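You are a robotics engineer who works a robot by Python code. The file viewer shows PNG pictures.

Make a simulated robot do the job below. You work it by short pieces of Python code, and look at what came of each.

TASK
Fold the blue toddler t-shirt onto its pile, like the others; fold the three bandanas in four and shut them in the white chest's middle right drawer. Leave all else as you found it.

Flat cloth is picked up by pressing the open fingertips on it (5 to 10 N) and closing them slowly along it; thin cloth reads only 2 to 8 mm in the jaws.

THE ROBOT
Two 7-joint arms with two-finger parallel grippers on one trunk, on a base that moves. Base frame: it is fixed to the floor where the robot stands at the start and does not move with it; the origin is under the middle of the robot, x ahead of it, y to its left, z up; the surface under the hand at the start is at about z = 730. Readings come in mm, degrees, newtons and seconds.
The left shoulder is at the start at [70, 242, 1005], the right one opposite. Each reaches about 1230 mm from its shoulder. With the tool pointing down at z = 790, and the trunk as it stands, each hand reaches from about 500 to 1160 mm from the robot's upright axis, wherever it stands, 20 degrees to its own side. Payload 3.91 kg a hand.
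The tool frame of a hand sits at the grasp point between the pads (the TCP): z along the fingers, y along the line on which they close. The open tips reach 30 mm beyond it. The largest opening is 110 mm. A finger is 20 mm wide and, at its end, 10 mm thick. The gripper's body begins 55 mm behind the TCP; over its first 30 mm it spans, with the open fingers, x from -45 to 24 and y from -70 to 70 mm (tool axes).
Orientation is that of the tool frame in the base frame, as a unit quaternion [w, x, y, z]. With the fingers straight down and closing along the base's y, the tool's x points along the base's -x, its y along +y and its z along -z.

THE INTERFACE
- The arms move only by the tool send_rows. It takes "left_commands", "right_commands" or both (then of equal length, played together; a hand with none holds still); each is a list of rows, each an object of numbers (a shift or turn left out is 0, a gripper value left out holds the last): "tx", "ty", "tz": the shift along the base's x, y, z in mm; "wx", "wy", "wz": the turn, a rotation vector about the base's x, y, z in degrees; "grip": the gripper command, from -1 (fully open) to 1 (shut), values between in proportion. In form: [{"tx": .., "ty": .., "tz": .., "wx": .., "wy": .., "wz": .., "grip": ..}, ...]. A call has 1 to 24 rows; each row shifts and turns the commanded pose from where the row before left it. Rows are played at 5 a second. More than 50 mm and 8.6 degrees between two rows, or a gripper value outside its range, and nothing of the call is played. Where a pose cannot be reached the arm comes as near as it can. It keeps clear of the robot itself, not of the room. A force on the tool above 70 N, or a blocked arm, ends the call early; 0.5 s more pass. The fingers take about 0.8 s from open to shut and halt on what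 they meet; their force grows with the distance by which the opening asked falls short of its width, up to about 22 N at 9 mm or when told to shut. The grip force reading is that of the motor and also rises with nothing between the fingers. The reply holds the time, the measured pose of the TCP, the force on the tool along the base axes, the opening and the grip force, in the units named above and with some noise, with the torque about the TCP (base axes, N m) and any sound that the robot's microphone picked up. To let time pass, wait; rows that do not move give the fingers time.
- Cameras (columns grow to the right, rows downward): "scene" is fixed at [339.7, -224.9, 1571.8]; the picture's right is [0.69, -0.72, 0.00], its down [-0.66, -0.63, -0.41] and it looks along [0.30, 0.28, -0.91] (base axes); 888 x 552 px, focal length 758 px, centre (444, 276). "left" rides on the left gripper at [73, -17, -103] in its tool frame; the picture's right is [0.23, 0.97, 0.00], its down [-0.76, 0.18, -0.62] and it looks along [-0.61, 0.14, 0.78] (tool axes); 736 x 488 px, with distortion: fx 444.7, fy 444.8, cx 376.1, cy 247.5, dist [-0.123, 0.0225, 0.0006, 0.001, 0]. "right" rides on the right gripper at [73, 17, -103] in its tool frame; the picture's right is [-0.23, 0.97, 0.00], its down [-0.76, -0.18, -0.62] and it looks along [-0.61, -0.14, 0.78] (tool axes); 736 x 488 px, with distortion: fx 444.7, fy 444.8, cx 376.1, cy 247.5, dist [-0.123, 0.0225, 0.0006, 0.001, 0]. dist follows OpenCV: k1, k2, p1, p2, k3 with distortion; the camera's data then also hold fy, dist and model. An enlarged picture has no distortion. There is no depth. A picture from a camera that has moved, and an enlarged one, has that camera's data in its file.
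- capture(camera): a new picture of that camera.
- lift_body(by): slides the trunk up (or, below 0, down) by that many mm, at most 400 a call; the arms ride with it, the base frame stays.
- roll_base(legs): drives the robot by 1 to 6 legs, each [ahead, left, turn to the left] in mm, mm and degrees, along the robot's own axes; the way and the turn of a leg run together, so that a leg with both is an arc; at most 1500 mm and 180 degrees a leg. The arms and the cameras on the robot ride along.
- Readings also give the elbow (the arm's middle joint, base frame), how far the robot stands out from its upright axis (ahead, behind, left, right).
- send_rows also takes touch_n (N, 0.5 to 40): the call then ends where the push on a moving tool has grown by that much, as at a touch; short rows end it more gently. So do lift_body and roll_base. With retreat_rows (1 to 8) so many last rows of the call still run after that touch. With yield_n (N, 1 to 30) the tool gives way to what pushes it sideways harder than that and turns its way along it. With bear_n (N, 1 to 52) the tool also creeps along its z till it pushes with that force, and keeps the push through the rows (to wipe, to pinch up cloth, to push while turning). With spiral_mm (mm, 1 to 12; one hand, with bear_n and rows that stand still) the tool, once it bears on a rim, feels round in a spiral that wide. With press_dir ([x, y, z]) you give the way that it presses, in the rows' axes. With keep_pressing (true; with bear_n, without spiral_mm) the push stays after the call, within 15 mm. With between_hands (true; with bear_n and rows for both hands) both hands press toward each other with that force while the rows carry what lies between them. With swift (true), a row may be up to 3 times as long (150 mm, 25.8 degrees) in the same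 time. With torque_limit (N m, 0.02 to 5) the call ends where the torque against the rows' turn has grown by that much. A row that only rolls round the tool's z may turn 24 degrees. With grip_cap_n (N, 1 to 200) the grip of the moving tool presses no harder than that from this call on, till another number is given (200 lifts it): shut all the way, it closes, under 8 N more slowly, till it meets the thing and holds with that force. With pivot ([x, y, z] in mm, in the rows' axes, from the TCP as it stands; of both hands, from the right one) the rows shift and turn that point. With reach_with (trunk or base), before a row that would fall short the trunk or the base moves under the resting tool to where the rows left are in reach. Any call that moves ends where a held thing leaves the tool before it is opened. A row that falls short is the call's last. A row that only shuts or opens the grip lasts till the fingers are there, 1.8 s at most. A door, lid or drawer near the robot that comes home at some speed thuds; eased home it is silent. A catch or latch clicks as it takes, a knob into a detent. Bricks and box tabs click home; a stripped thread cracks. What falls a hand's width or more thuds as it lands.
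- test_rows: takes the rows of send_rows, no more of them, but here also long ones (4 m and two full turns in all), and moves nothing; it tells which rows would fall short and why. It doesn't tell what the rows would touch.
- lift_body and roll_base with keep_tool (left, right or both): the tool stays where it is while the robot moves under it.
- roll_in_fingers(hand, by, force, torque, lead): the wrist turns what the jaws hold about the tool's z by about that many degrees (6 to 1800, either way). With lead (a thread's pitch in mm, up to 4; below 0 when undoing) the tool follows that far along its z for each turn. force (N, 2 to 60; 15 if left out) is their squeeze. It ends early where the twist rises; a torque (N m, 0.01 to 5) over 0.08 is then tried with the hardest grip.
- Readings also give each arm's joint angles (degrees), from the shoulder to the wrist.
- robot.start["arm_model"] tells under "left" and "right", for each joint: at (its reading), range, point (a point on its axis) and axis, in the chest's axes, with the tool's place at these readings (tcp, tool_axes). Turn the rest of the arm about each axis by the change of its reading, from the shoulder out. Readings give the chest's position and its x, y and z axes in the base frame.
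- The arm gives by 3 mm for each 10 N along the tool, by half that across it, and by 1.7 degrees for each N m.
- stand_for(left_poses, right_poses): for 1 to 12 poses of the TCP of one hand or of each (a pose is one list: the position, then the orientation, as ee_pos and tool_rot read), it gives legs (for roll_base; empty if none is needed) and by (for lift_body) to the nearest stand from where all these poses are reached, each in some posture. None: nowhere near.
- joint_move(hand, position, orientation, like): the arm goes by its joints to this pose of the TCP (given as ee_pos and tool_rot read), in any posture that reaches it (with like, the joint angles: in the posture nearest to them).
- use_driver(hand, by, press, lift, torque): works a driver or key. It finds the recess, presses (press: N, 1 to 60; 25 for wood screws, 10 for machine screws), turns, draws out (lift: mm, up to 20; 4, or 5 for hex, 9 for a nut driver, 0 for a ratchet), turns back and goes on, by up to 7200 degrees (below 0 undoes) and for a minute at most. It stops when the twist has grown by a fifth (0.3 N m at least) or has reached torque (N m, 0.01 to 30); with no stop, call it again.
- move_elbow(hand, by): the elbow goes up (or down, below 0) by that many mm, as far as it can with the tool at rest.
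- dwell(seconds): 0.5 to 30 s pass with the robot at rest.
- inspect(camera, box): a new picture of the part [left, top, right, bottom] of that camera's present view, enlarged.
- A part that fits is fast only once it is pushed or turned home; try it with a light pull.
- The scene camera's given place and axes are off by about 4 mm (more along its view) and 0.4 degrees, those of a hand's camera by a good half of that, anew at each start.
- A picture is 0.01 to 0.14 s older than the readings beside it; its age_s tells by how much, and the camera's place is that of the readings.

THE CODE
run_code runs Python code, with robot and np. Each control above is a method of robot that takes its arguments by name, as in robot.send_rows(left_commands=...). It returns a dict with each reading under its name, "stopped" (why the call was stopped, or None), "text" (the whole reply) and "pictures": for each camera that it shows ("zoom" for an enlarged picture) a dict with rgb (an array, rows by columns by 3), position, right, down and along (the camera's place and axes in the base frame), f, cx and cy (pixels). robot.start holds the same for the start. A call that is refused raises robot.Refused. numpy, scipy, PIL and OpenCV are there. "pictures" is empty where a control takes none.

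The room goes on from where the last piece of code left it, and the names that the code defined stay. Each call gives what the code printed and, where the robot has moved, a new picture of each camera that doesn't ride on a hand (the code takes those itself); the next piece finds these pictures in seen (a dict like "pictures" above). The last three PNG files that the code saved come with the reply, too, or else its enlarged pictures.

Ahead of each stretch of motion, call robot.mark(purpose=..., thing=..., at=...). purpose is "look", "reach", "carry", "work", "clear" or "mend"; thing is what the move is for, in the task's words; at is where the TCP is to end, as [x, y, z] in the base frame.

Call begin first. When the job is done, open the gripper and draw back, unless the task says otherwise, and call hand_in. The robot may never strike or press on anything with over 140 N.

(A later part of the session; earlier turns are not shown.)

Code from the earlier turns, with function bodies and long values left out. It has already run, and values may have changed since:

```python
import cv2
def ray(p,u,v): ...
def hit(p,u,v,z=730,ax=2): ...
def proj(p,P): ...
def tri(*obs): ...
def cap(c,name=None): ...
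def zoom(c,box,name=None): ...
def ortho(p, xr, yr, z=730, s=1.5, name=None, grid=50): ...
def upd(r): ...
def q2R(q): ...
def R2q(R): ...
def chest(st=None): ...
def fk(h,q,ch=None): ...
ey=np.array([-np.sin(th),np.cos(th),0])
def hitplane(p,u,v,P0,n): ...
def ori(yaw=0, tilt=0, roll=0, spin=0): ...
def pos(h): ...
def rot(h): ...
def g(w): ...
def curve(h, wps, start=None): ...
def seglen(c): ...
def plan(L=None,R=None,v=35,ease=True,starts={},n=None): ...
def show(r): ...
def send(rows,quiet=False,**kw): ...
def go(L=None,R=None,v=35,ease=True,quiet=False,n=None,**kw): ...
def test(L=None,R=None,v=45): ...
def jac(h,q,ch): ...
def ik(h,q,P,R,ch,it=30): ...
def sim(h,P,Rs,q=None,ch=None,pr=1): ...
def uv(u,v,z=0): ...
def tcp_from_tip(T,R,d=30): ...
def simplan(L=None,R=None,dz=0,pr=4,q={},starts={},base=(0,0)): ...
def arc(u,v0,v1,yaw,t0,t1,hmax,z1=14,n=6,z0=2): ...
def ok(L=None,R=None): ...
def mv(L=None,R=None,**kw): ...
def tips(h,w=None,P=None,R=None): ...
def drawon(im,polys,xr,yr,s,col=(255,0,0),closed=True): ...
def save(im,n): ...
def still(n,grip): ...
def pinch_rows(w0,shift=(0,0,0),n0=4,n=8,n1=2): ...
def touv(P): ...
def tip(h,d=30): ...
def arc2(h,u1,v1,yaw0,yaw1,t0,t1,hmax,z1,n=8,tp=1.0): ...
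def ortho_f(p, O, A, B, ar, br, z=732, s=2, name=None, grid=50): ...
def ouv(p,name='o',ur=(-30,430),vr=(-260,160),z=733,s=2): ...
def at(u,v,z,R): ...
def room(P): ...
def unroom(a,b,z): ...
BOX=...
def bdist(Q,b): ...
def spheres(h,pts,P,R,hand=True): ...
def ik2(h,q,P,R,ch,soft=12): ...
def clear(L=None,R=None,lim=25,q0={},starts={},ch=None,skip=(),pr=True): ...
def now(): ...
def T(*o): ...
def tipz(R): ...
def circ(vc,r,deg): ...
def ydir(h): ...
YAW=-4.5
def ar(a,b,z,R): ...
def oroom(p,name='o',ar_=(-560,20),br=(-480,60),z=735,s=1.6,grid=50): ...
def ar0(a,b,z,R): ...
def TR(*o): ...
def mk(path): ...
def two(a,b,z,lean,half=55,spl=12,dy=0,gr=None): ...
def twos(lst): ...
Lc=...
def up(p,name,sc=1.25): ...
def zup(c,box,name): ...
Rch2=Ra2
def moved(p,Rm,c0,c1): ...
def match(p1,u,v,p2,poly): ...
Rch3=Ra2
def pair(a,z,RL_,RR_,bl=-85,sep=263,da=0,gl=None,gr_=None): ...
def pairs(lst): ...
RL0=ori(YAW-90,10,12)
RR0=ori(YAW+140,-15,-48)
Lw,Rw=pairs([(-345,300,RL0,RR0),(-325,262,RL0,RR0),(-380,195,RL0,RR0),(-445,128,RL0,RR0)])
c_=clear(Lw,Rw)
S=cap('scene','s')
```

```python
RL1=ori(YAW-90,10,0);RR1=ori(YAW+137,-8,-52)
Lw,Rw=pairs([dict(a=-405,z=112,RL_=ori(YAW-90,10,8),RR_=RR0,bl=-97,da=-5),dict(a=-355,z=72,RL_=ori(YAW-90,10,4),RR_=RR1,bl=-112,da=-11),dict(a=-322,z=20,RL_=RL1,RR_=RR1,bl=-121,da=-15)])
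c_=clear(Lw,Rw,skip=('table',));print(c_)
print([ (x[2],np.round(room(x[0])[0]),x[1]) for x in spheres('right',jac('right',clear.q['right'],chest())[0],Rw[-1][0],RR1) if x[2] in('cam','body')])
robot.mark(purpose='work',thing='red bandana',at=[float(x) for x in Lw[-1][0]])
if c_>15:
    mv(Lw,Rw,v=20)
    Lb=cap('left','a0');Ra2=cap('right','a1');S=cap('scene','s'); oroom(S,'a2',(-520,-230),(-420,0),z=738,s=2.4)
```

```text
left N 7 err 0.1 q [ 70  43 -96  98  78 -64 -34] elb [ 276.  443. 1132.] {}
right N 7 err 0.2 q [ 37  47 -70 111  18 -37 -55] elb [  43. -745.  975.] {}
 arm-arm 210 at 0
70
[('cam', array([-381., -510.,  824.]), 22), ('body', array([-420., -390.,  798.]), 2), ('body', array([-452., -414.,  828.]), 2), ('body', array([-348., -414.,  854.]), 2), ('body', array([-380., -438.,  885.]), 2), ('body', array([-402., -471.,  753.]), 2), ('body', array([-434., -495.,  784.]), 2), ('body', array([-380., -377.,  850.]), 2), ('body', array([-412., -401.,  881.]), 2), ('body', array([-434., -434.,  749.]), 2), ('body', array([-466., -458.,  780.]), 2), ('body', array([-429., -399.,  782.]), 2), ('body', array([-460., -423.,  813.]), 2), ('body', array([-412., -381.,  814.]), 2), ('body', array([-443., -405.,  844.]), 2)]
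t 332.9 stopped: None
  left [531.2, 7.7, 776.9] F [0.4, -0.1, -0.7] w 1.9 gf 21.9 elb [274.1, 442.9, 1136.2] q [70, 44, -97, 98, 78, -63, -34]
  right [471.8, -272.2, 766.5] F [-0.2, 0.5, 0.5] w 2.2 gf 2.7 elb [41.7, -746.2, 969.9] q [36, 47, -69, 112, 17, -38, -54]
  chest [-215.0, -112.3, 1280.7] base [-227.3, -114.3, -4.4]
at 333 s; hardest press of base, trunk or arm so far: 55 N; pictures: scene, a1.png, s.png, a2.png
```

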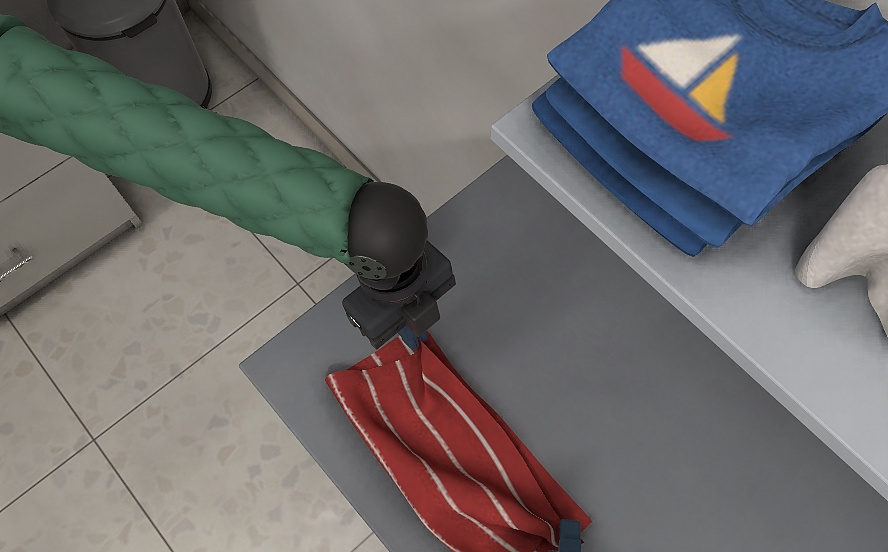

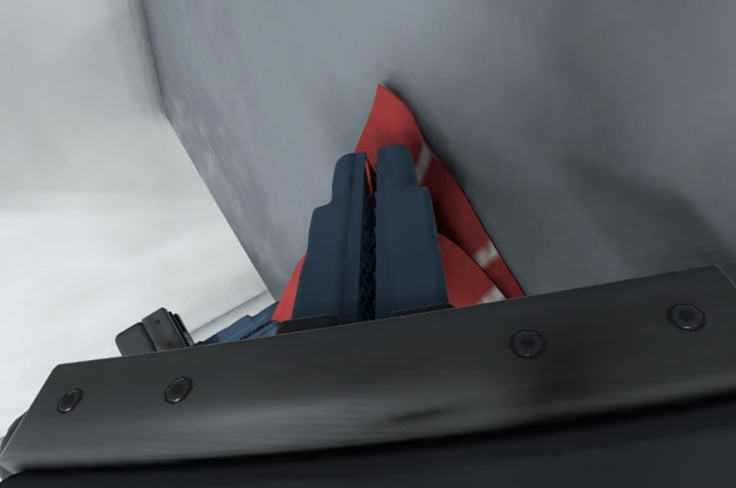

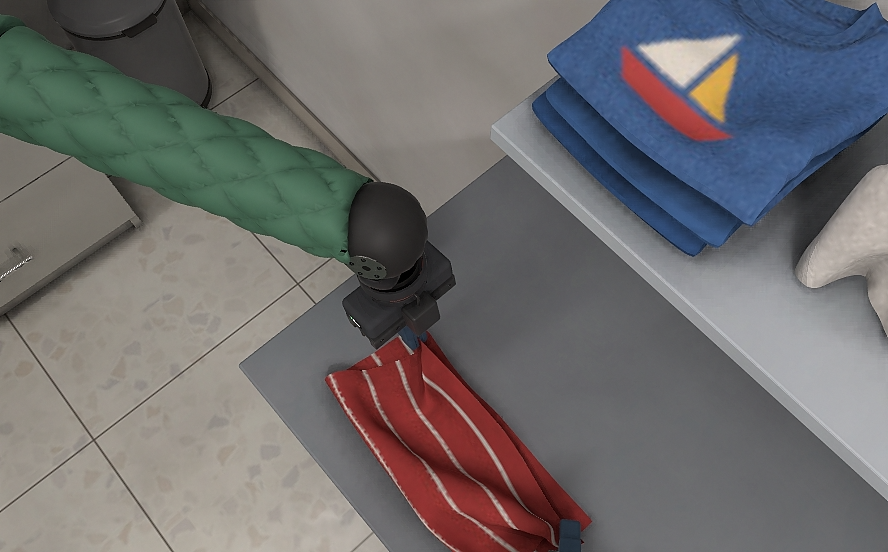

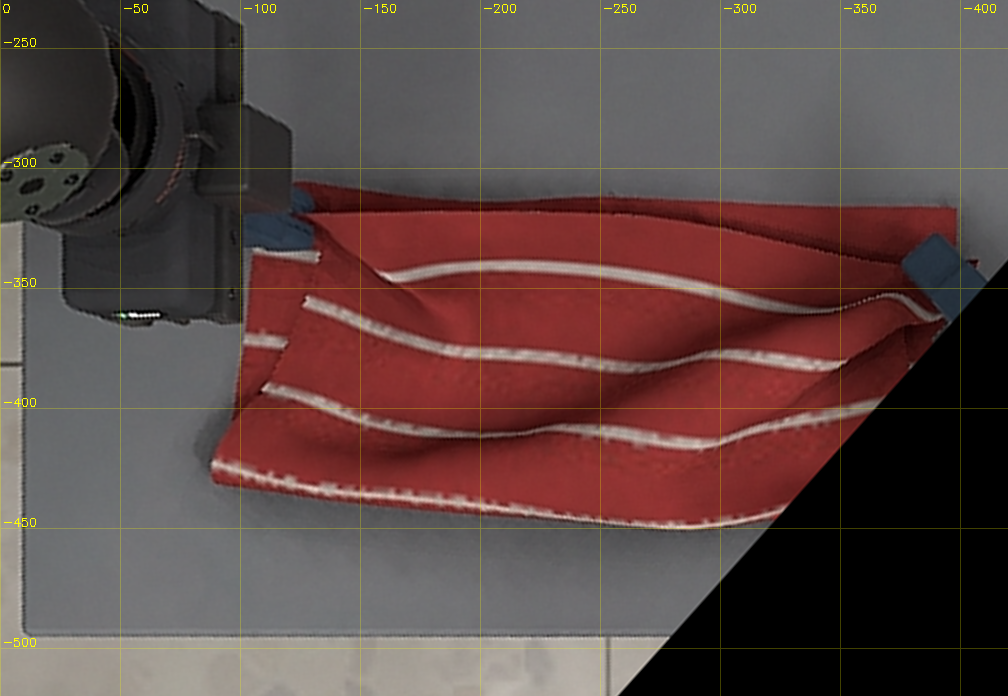

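```python
Lw=[ar0(-314,-108,14,RL1)];Rw=[ar0(-321,-373,15,RR1)]
robot.mark(purpose='work',thing='red bandana',at=[float(x) for x in Lw[-1][0]])
go(Lw,Rw,v=12,quiet=True)
Lw=[ar0(-313,-106,14,RL1)+(g(20),),ar0(-300,-78,18,RL1)+(g(22),),ar0(-310,-40,90,ori(YAW-90,15,8))+(g(40),)]
Rw=[ar0(-321,-375,18,RR1)+(g(18),),ar0(-303,-405,22,RR1)+(g(22),),ar0(-340,-450,80,ori(YAW+112,0,-30))+(g(36),)]
c_=clear(Lw,Rw,skip=('table',));print(c_)
robot.mark(purpose='clear',thing='red bandana',at=[float(x) for x in Lw[-1][0]])
go(Lw[:1],Rw[:1],n=4,quiet=True)
go(Lw[1:],Rw[1:],v=18)
S=cap('scene',None) if False else robot.capture(camera='scene')['pictures']['scene']
oroom(S,'a2',(-520,-230),(-420,0),z=738,s=2.4);Lb=cap('left','a0');Ra2=cap('right','a1')
```

```text
left N 8 err 0.2 q [ 72  55 -94 104  79 -59 -41] elb [ 220.  521. 1172.] {}
right N 8 err 0.0 q [ 46  49 -69 116  39 -67 -45] elb [  83. -763. 1029.] {'heaps': (59, 'fore2', 2)}
 arm-arm 229 at 0
59
t 338.5 stopped: None
  left [545.3, 89.9, 850.9] F [-0.6, 0.0, 0.5] w 39.3 gf 0.0 elb [211.9, 518.6, 1171.9] q [72, 55, -93, 104, 78, -59, -41]
  right [471.2, -327.8, 835.7] F [-0.5, 0.3, 0.9] w 35.9 gf 0.1 elb [85.5, -765.7, 1030.8] q [46, 49, -69, 116, 38, -68, -45]
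  chest [-216.3, -111.6, 1281.0] base [-227.3, -114.3, -4.4]
at 339 s; hardest press of base, trunk or arm so far: 55 N; pictures: scene, a2.png, a0.png, a1.png
```

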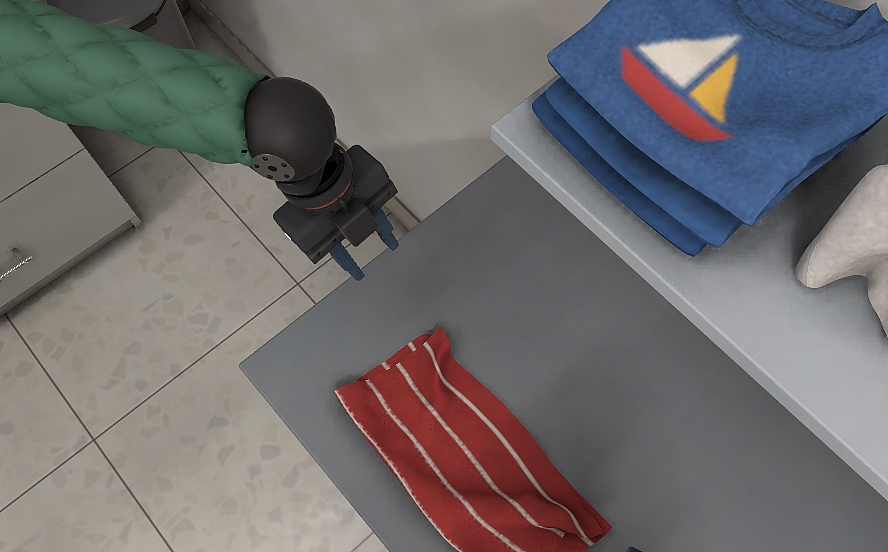

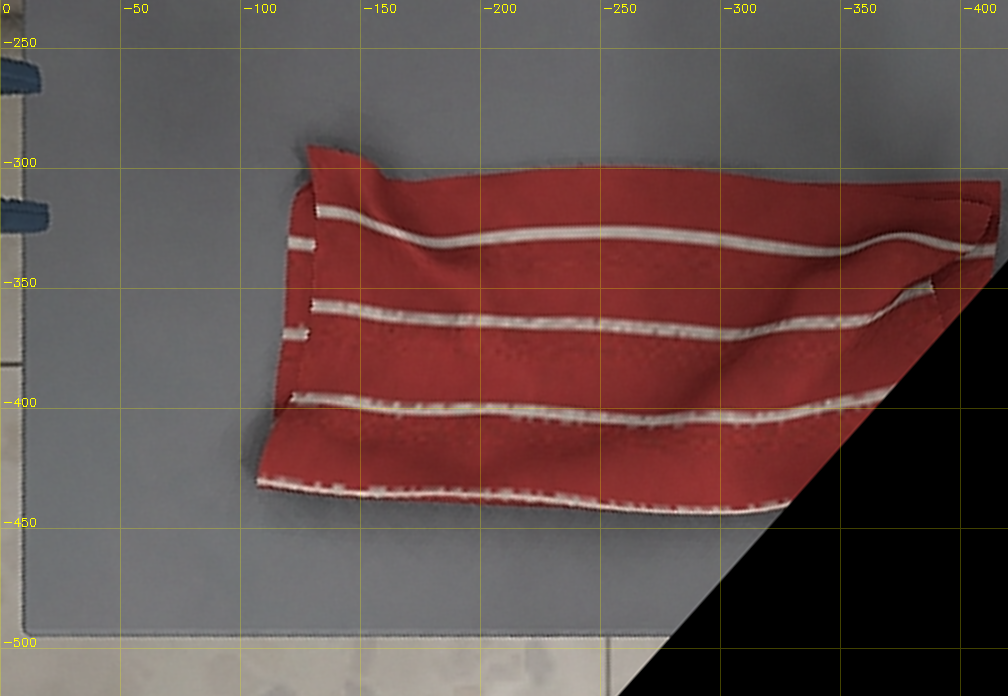

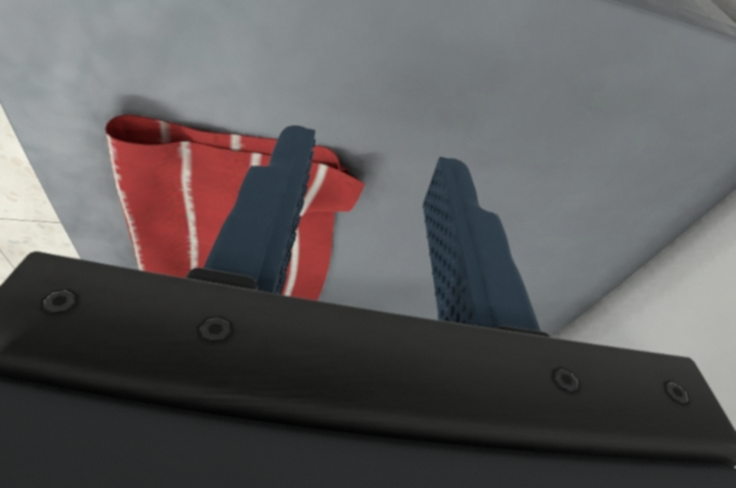

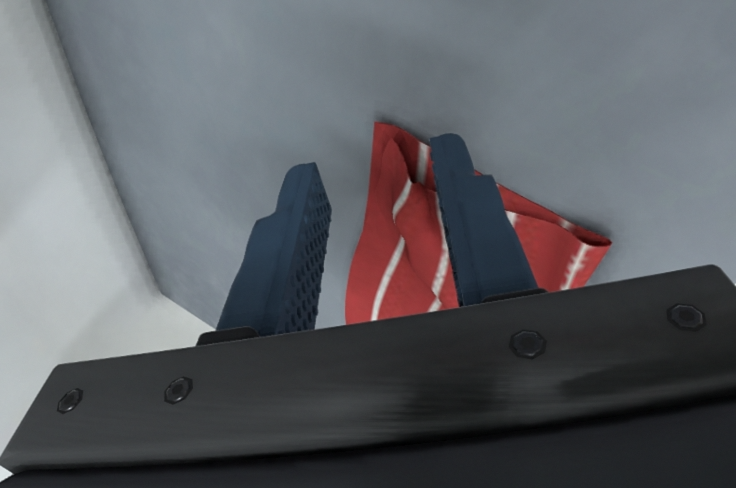

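```python
oroom(Ra2,'a0',(-480,-260),(-460,-260),z=734,s=3,grid=20);Zb=zoom('right',[335,100,625,330],'a1');Za=zoom('left',[90,90,380,280],'a2')
```

```text
at 339 s; hardest press of base, trunk or arm so far: 55 N; pictures: a0.png, a1.png, a2.png
```

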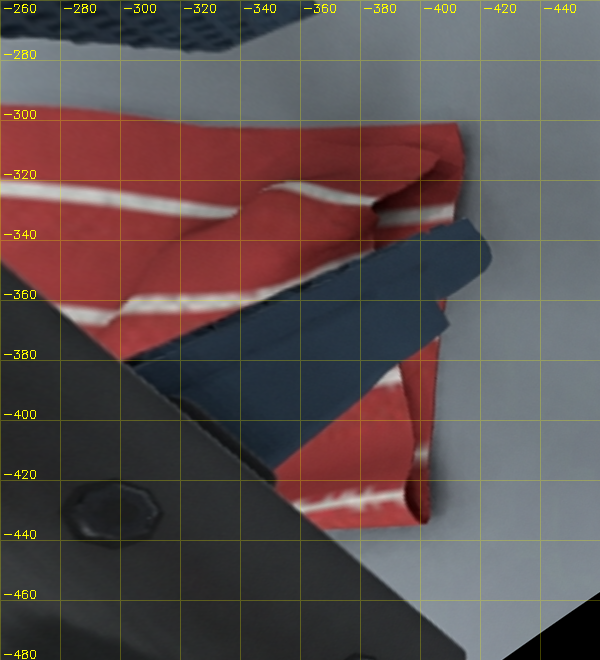

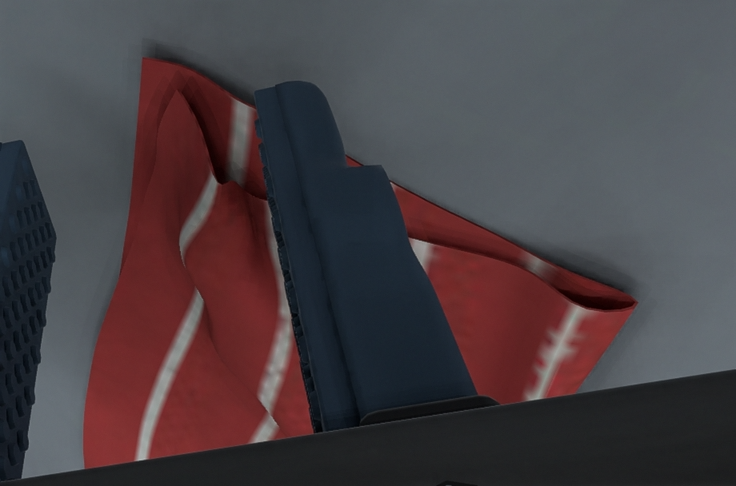

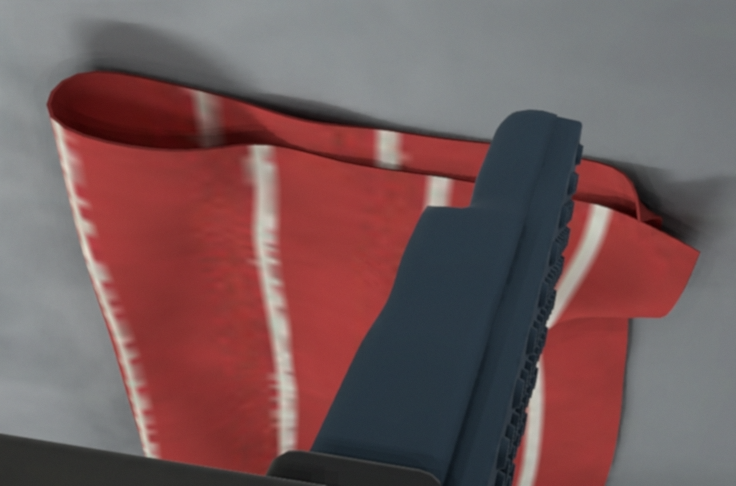

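```python
def crop(p,box,name,s=3):
    l,t,r_,b_=box;im=cv2.resize(p['rgb'][t:b_,l:r_],None,fx=s,fy=s,interpolation=cv2.INTER_CUBIC)
    for x in range((l//20+1)*20,r_,20): cv2.putText(im,str(x),(int((x-l)*s)-10,10),0,.35,(255,0,0),1);cv2.line(im,(int((x-l+.5)*s),12),(int((x-l+.5)*s),20),(255,0,0),1)
    for y in range((t//20+1)*20,b_,20): cv2.putText(im,str(y),(0,int((y-t)*s)),0,.35,(255,0,0),1);cv2.line(im,(22,int((y-t+.5)*s)),(30,int((y-t+.5)*s)),(255,0,0),1)
    save(im,name)
crop(Rch2,(120,0,400,300),'a0');crop(Rch3,(160,0,440,300),'a1');save(Lc['rgb'],'a2')
```

```text
at 339 s; hardest press of base, trunk or arm so far: 55 N; pictures: a0.png, a1.png, a2.png
```

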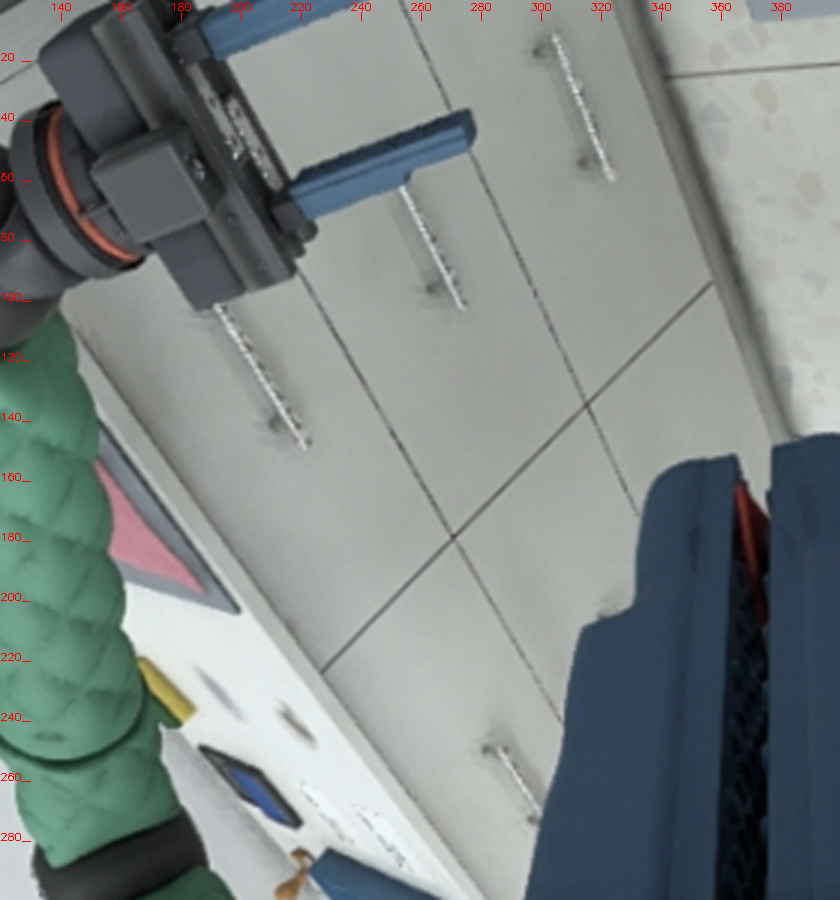

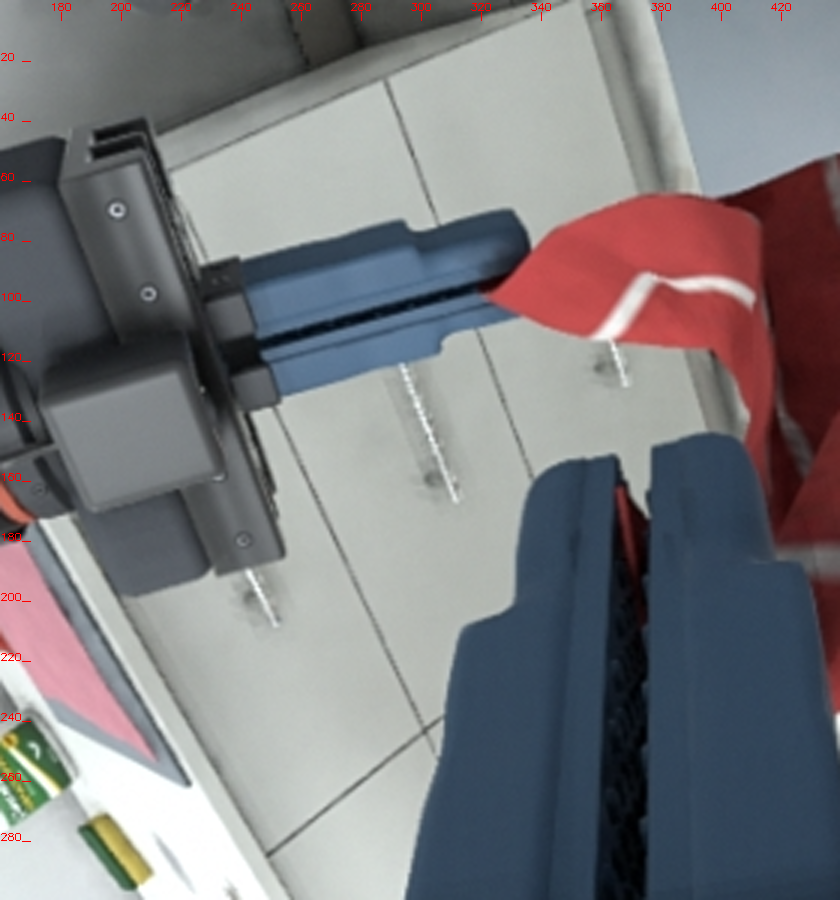

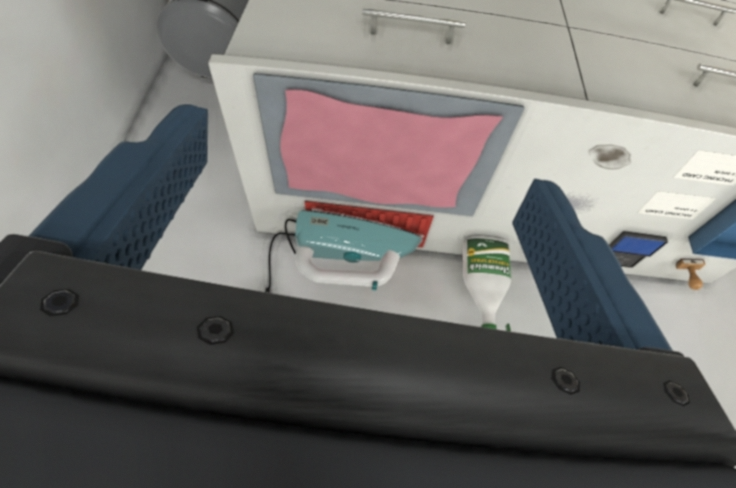

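```python
def TQ(*o):
    X,e=tri(*o);return room(X)[0].round(1),np.round(e,1)
print('top rear',TQ((Rch2,221.5,149),(Lc,465,25),(Rch3,252,208)))
print('bottom wall end',TQ((Rch2,304,11),(S,30,258)))
print('gap top',TQ((Rch2,271,179),(Lc,567,27),(Rch3,301.5,244)))
Bh=TQ((Rch2,221.5,149),(Lc,465,25))[0][1];Bf=TQ((Rch2,271,179),(Lc,567,27))[0][1]
for nm,p,u,v,b in(('top wall end',Lc,363,11,Bh),('mid rear',Rch2,274,102.5,Bh),('mid rear',Rch3,312,166.5,Bh),('bot rear',Rch2,323.5,59.5,Bh),('bot wall',Rch2,304,11,Bh),('gap low',Rch2,315.5,135,Bf),('bottom',Rch2,357,94,Bf),('topgap',Rch2,227,223,Bf),('gap low side',Rch3,288,26,Bf)):
    print(nm,room(hitplane(p,u,v,unroom(0,b,0),ey))[0].round())
print(Bh,Bf)
```

```text
top rear (array([-831.3,  674.9,  692.5]), array([0.8, 1.5, 0.9]))
bottom wall end (array([-671.9,  680.2,  201.6]), array([4., 4.]))
gap top (array([-1039.1,   711.6,   585.7]), array([1.5, 0.2, 1.3]))
top wall end [-667.  674.  690.]
mid rear [-831.  674.  465.]
mid rear [-831.  674.  466.]
bot rear [-830.  674.  211.]
bot wall [-666.  674.  210.]
gap low [-1041.   713.   344.]
bottom [-1041.   713.    81.]
topgap [-1035.   713.   792.]
gap low side [-458.  713.  342.]
674.4 712.8
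at 339 s; hardest press of base, trunk or arm so far: 55 N; pictures: none, as the robot has not moved
```

```python
BOX['chest']=([-1630,712,0],[-440,1250,830]);BOX['cstuff']=([-1630,900,830],[-440,1250,1100])
RRp=ori(YAW,0,3)
Rw=[ar0(-365,-410,70,ori(YAW+50,0,-10))+(g(34),),ar0(-370,-381,32,RRp)+(g(34),)]
RLh=ori(YAW+0,0,62)
print(RLh[:,2].round(2),RLh[:,0].round(2))
Lw=[(unroom(-470,130,860),ori(YAW-55,10,25),g(50)),(unroom(-680,430,640),ori(YAW-5,0,55),g(50))]
c_=clear(Lw,Rw,skip=('table',));print(c_)
q0={'left':clear.q['left']}
Lg=[(unroom(-749,675,465),RLh),(unroom(-749,350,465),RLh)]
print(clear(Lg,None,starts={'left':Lw[-1]},q0=q0))
```

```text
[ 0.1  0.9 -0.5] [-1.   0.1  0. ]
left N 24 err 0.0 q [  45   78 -107  106   14  -84   65] elb [  -3.  640. 1166.] {}
right N 24 err 0.2 q [  33   27  -48  104   45 -103   52] elb [ 100. -602.  883.] {}
 arm-arm 325 at 13
68
left N 24 err 0.2 q [  33   58 -110   89   16  -91   81] elb [  54.  554. 1006.] {'chest': (53, 'body', 11)}
 arm-arm 325 at 0
53
at 339 s; hardest press of base, trunk or arm so far: 55 N; pictures: none, as the robot has not moved
```

```python
robot.mark(purpose='reach',thing='red bandana',at=[float(x) for x in Rw[-1][0]])
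mv(Lw,Rw,v=40)
Lb=cap('left','a0');Ra2=cap('right','a1');oroom(Ra2,'a2',(-460,-260),(-470,-290),z=734,s=3,grid=20)
```

```text
t 344.0 stopped: None
  left [213.3, 580.4, 638.1] F [-0.1, 0.6, 0.0] w 49.1 gf 0.1 elb [-6.4, 638.5, 1166.1] q [43, 78, -106, 106, 14, -84, 64]
  right [461.8, -253.3, 793.9] F [-0.1, 0.4, 0.0] w 34.4 gf 0.1 elb [96.3, -594.4, 875.6] q [32, 26, -46, 104, 44, -104, 51]
  chest [-219.6, -106.9, 1278.9] base [-227.3, -114.3, -4.4]
at 344 s; hardest press of base, trunk or arm so far: 55 N; pictures: scene, a0.png, a1.png, a2.png
```

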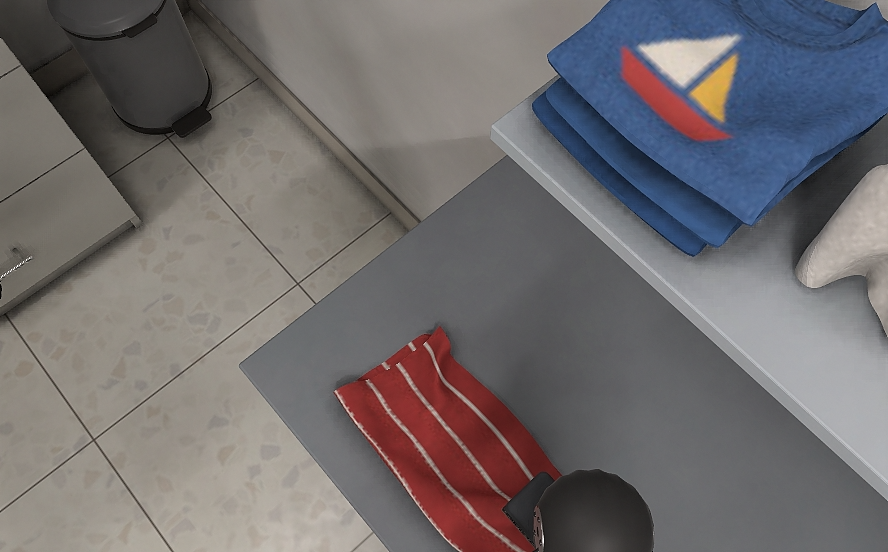

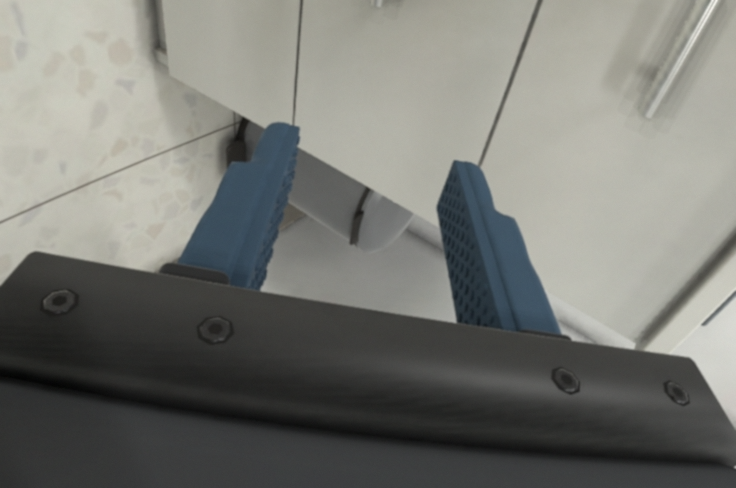

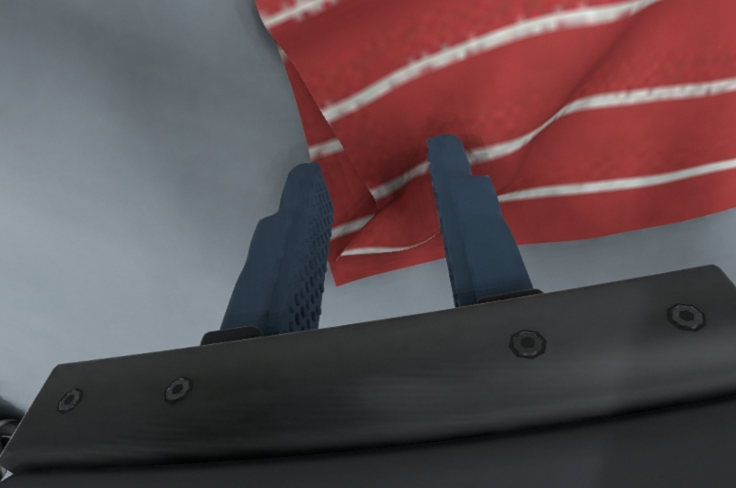

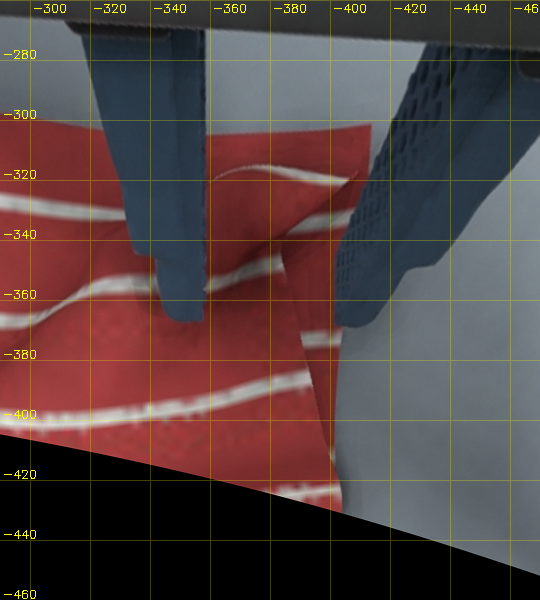

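```python
fin=ar0(-371,-377,7,RRp)+(g(34),)
robot.mark(purpose='reach',thing='red bandana',at=[float(x) for x in fin[0]])
go(None,[fin],v=12,quiet=True,grip_cap_n=200)
r=send({'right_commands':pinch_rows(34,ey*15,n0=3,n=8,n1=2)},bear_n=6,press_dir=[0,0,-1])
print(room(tip('right')))
Ra2=cap('right','a1')
```

```text
t 348.9 stopped: None
  left [213.2, 580.3, 638.2] F [-0.1, 0.1, 0.3] w 49.1 gf 0.0 elb [-6.4, 638.5, 1166.1] q [43, 78, -106, 106, 14, -84, 64]
  right [461.3, -236.7, 762.2] F [-0.3, -0.1, 6.7] w 0.2 gf 17.3 elb [90.6, -581.1, 866.3] q [31, 25, -48, 102, 42, -101, 50]
  chest [-218.5, -106.9, 1279.8] base [-227.3, -114.3, -4.4]
[[-371.3 -363.5  732.2]]
at 349 s; hardest press of base, trunk or arm so far: 55 N; pictures: scene, a1.png
```

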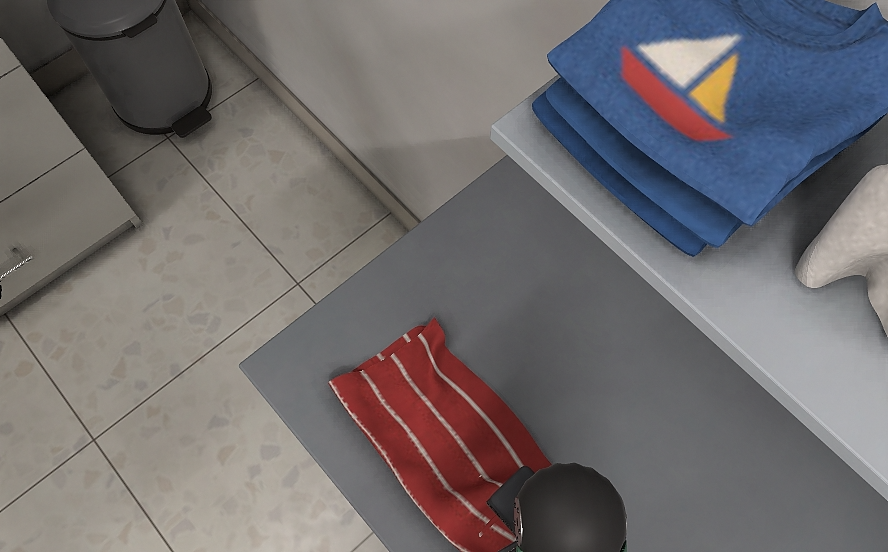

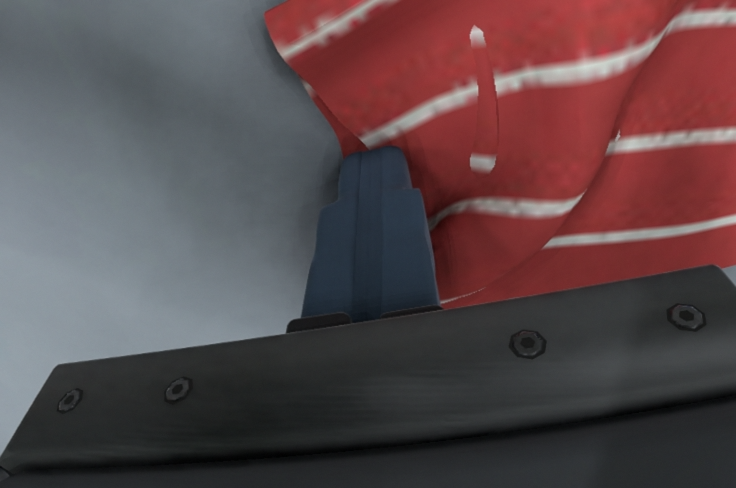

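```python
RRp=ori(YAW,0,0)
Rw=[ar0(-371,-364,14,RRp)+(g(6),),ar0(-371,-366,26,RRp)+(g(38),)]
robot.mark(purpose='mend',thing='red bandana',at=[float(x) for x in Rw[-1][0]])
go(None,Rw,n=5)
Ra2=cap('right','a1');oroom(Ra2,'a2',(-460,-260),(-450,-270),z=733,s=3,grid=20)
```

```text
t 350.3 stopped: None
  left [213.2, 580.3, 638.3] F [-0.1, -0.4, 0.1] w 49.1 gf 0.0 elb [-6.4, 638.5, 1166.1] q [43, 78, -106, 106, 14, -84, 64]
  right [460.5, -238.4, 784.0] F [-0.3, 0.6, 0.7] w 38.2 gf 0.0 elb [102.9, -582.6, 872.8] q [33, 25, -48, 103, 41, -105, 52]
  chest [-217.2, -106.2, 1280.4] base [-227.3, -114.3, -4.4]
at 350 s; hardest press of base, trunk or arm so far: 55 N; pictures: scene, a1.png, a2.png
```

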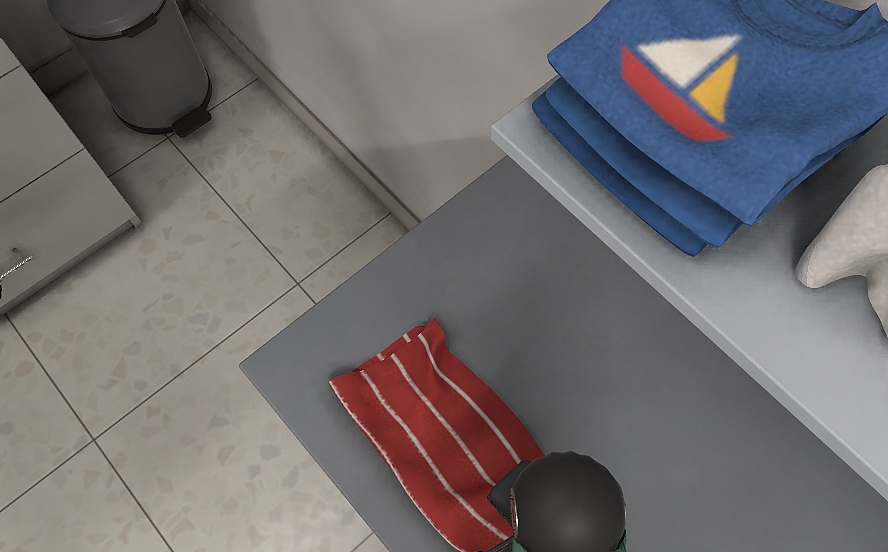

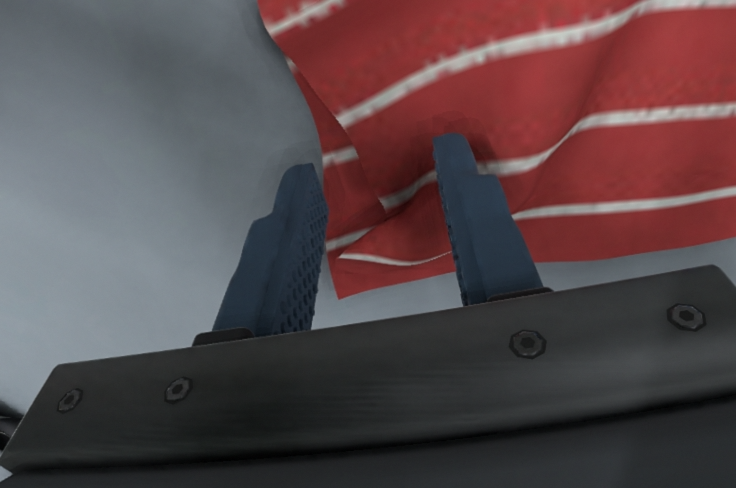

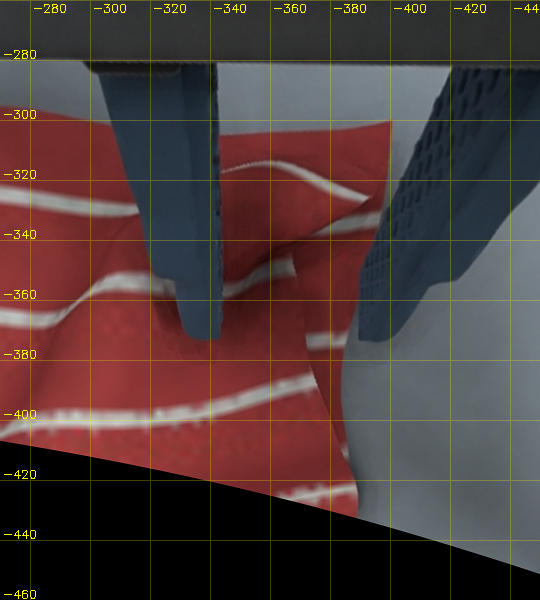

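```python
fin=ar0(-376,-351,6,RRp)+(g(32),)
robot.mark(purpose='mend',thing='red bandana',at=[float(x) for x in fin[0]])
go(None,[ar0(-375,-353,16,RRp)+(g(32),),fin],v=12,quiet=True)
r=send({'right_commands':pinch_rows(32,ey*14,n0=3,n=8,n1=2)},bear_n=7,press_dir=[0,0,-1])
print(room(tip('right')), rot('right')[:,1].round(3))
Ra2=cap('right','a1')
```

```text
t 354.4 stopped: None
  left [213.2, 580.3, 638.2] F [0.4, -0.3, -0.3] w 49.1 gf 0.0 elb [-6.4, 638.5, 1166.1] q [43, 78, -106, 106, 14, -84, 64]
  right [459.3, -207.7, 762.6] F [-1.5, -1.8, 8.3] w 2.0 gf 22.3 elb [106.0, -558.0, 864.8] q [32, 22, -50, 101, 39, -104, 52]
  chest [-220.1, -107.5, 1280.0] base [-227.3, -114.3, -4.4]
[[-375.5 -336.4  732.6]] [ 0.1  1.  -0. ]
at 354 s; hardest press of base, trunk or arm so far: 55 N; pictures: scene, a1.png
```

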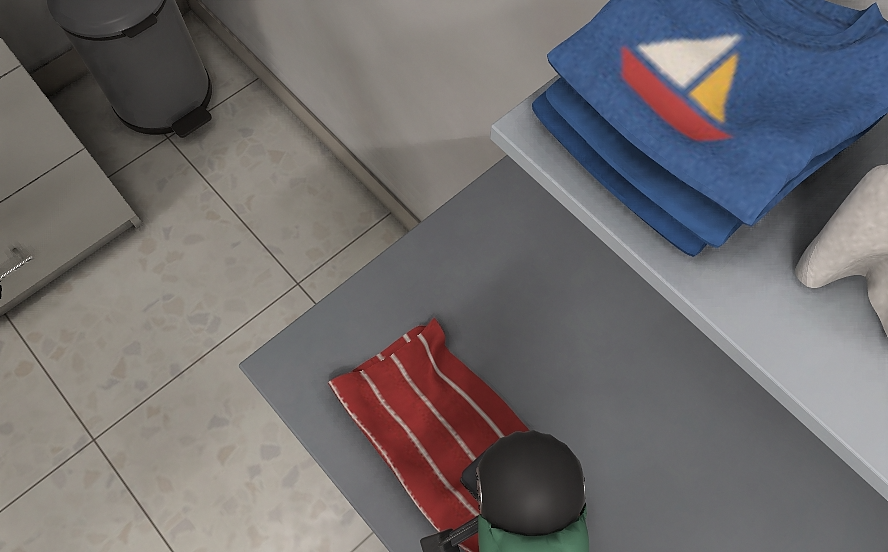

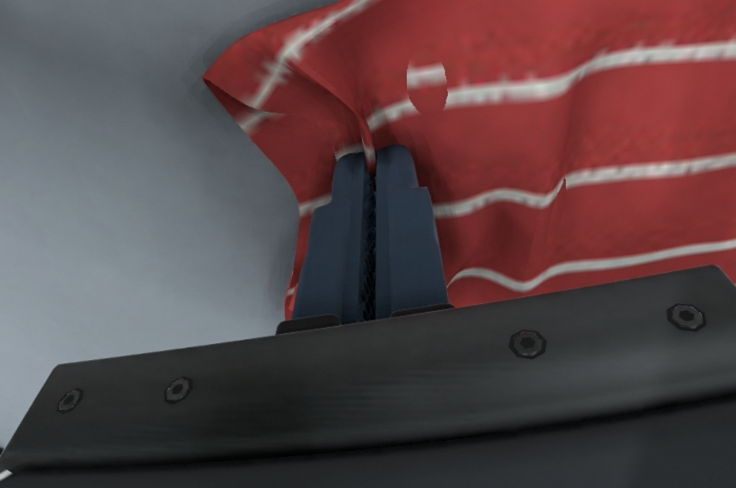

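```python
Rw=[ar0(-375,-330,40,RRp)]
robot.mark(purpose='work',thing='red bandana',at=[float(x) for x in Rw[-1][0]])
go(None,Rw,v=15)
Ra2=cap('right','a1');Zb=zoom('right',[160,0,560,320],'a0')
```

```text
t 355.7 stopped: None
  left [213.4, 580.2, 638.2] F [0.4, -0.5, -0.1] w 49.1 gf 0.1 elb [-6.4, 638.5, 1166.1] q [43, 78, -106, 106, 14, -84, 64]
  right [460.4, -200.6, 794.9] F [-0.5, 0.0, 0.9] w 2.0 gf 22.4 elb [118.7, -563.7, 875.1] q [35, 23, -50, 103, 42, -106, 55]
  chest [-217.7, -106.0, 1280.2] base [-227.3, -114.3, -4.4]
at 356 s; hardest press of base, trunk or arm so far: 55 N; pictures: scene, a1.png, a0.png
```

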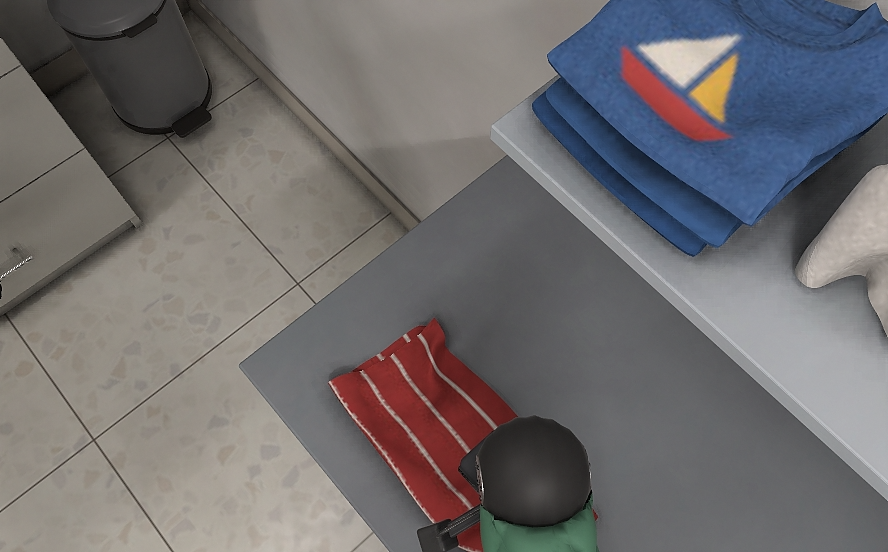

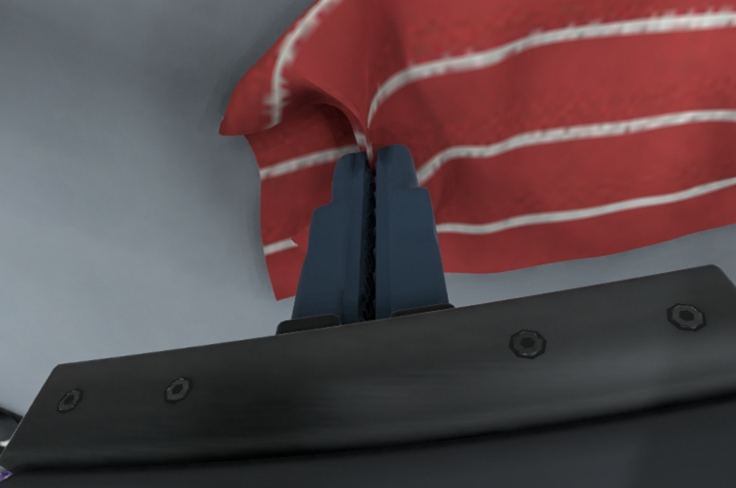

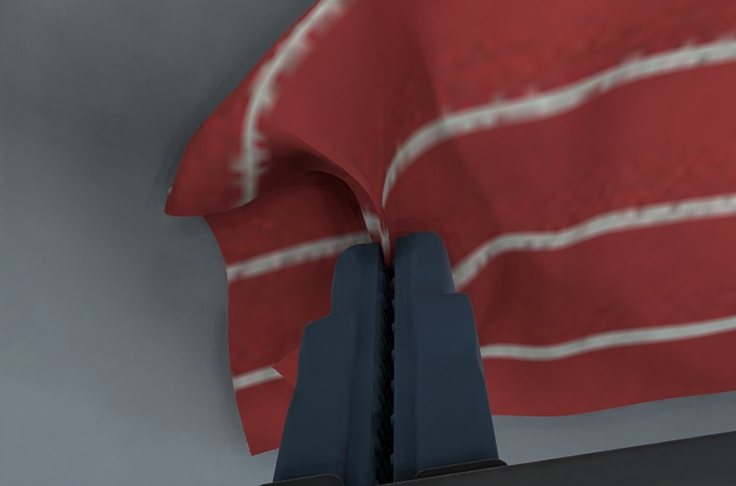

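```python
Rw=[ar0(-375,-345,20,RRp),ar0(-375,-352,10,RRp)]
robot.mark(purpose='mend',thing='red bandana',at=[float(x) for x in Rw[-1][0]])
go(None,Rw,v=14,quiet=True)
Rw=[ar0(-375,-358,11,RRp)+(g(22),),ar0(-375,-385,14,RRp)+(g(26),),ar0(-385,-370,60,RRp)+(g(40),),ar0(-385,-290,75,ori(YAW,5,10))+(g(60),)]
Lw=[(unroom(-735,540,530),RLh,g(44))]
print(clear(Lw,Rw,skip=('table',)))
go(None,Rw[:2],v=9,quiet=True)
robot.mark(purpose='reach',thing='middle right drawer',at=[float(x) for x in Lw[-1][0]])
mv(Lw,Rw[2:],v=30)
Ra2=cap('right','a1');Lb=cap('left','a0');oroom(Ra2,'a2',(-460,-260),(-450,-150),z=733,s=2.5,grid=20)
```

```text
left N 6 err 0.0 q [  36   70 -109   85   14  -77   73] elb [  13.  620. 1096.] {}
right N 6 err 0.0 q [ 36  25 -52 108  46 -98  60] elb [ 126. -575.  891.] {}
 arm-arm 325 at 0
66
t 361.2 stopped: None
  left [167.1, 694.7, 529.6] F [-0.5, -0.9, 0.2] w 44.5 gf 0.1 elb [8.4, 614.6, 1097.1] q [35, 70, -108, 84, 14, -76, 74]
  right [450.5, -167.3, 835.0] F [-0.4, -1.8, -0.5] w 59.7 gf 0.0 elb [126.0, -577.9, 886.2] q [36, 25, -52, 109, 45, -98, 60]
  chest [-218.0, -105.6, 1280.1] base [-227.3, -114.3, -4.4]
at 361 s; hardest press of base, trunk or arm so far: 55 N; pictures: scene, a1.png, a0.png, a2.png
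```

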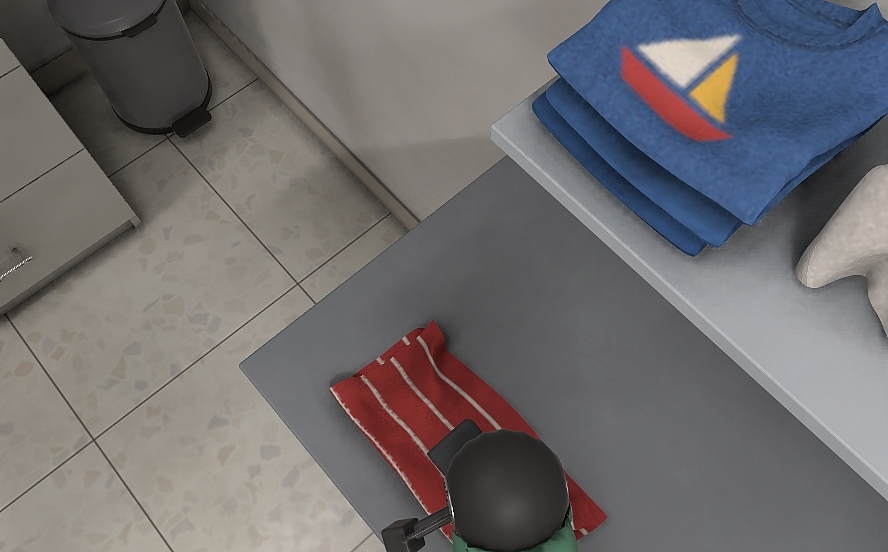

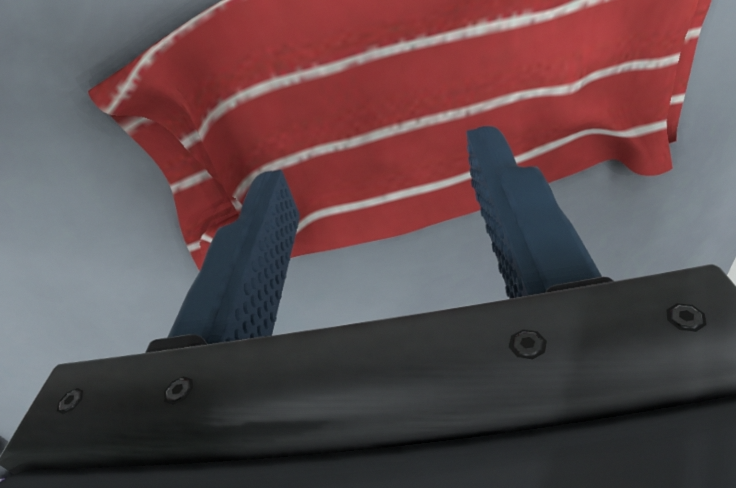

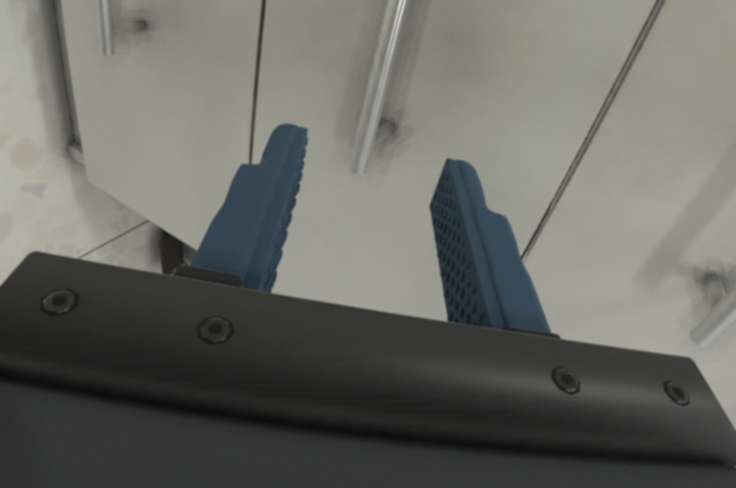

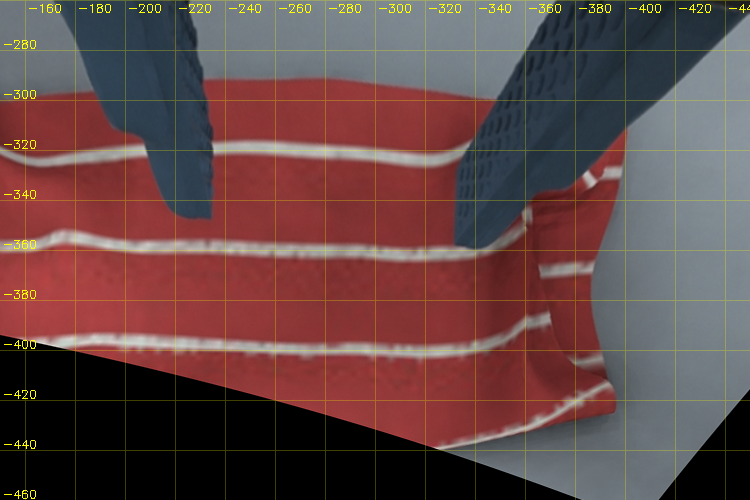

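```python
print(TQ((Lb,107,55),(Rch2,304,11)),TQ((Lb,697,343),(Lc,363,11)))
for u,v in((360,172),(380,90),(402,2)): print([room(hitplane(Lb,u,v,unroom(0,b,0),ey))[0].round(1) for b in(672,678)])
print(room(hitplane(Lb,390,130,unroom(0,712,0),ey)))
```

```text
(array([-669.1,  682.4,  202.3]), array([0.5, 0.5])) (array([-668. ,  678.7,  684.8]), array([2., 2.]))
[array([-676.1,  672. ,  464.1]), array([-672.5,  678. ,  461.5])]
[array([-730.,  672.,  464.]), array([-727.9,  678. ,  461.4])]
[array([-777.7,  672. ,  464. ]), array([-776.8,  678. ,  461.4])]
[[-692.6  712.   461. ]]
at 361 s; hardest press of base, trunk or arm so far: 55 N; pictures: none, as the robot has not moved
```

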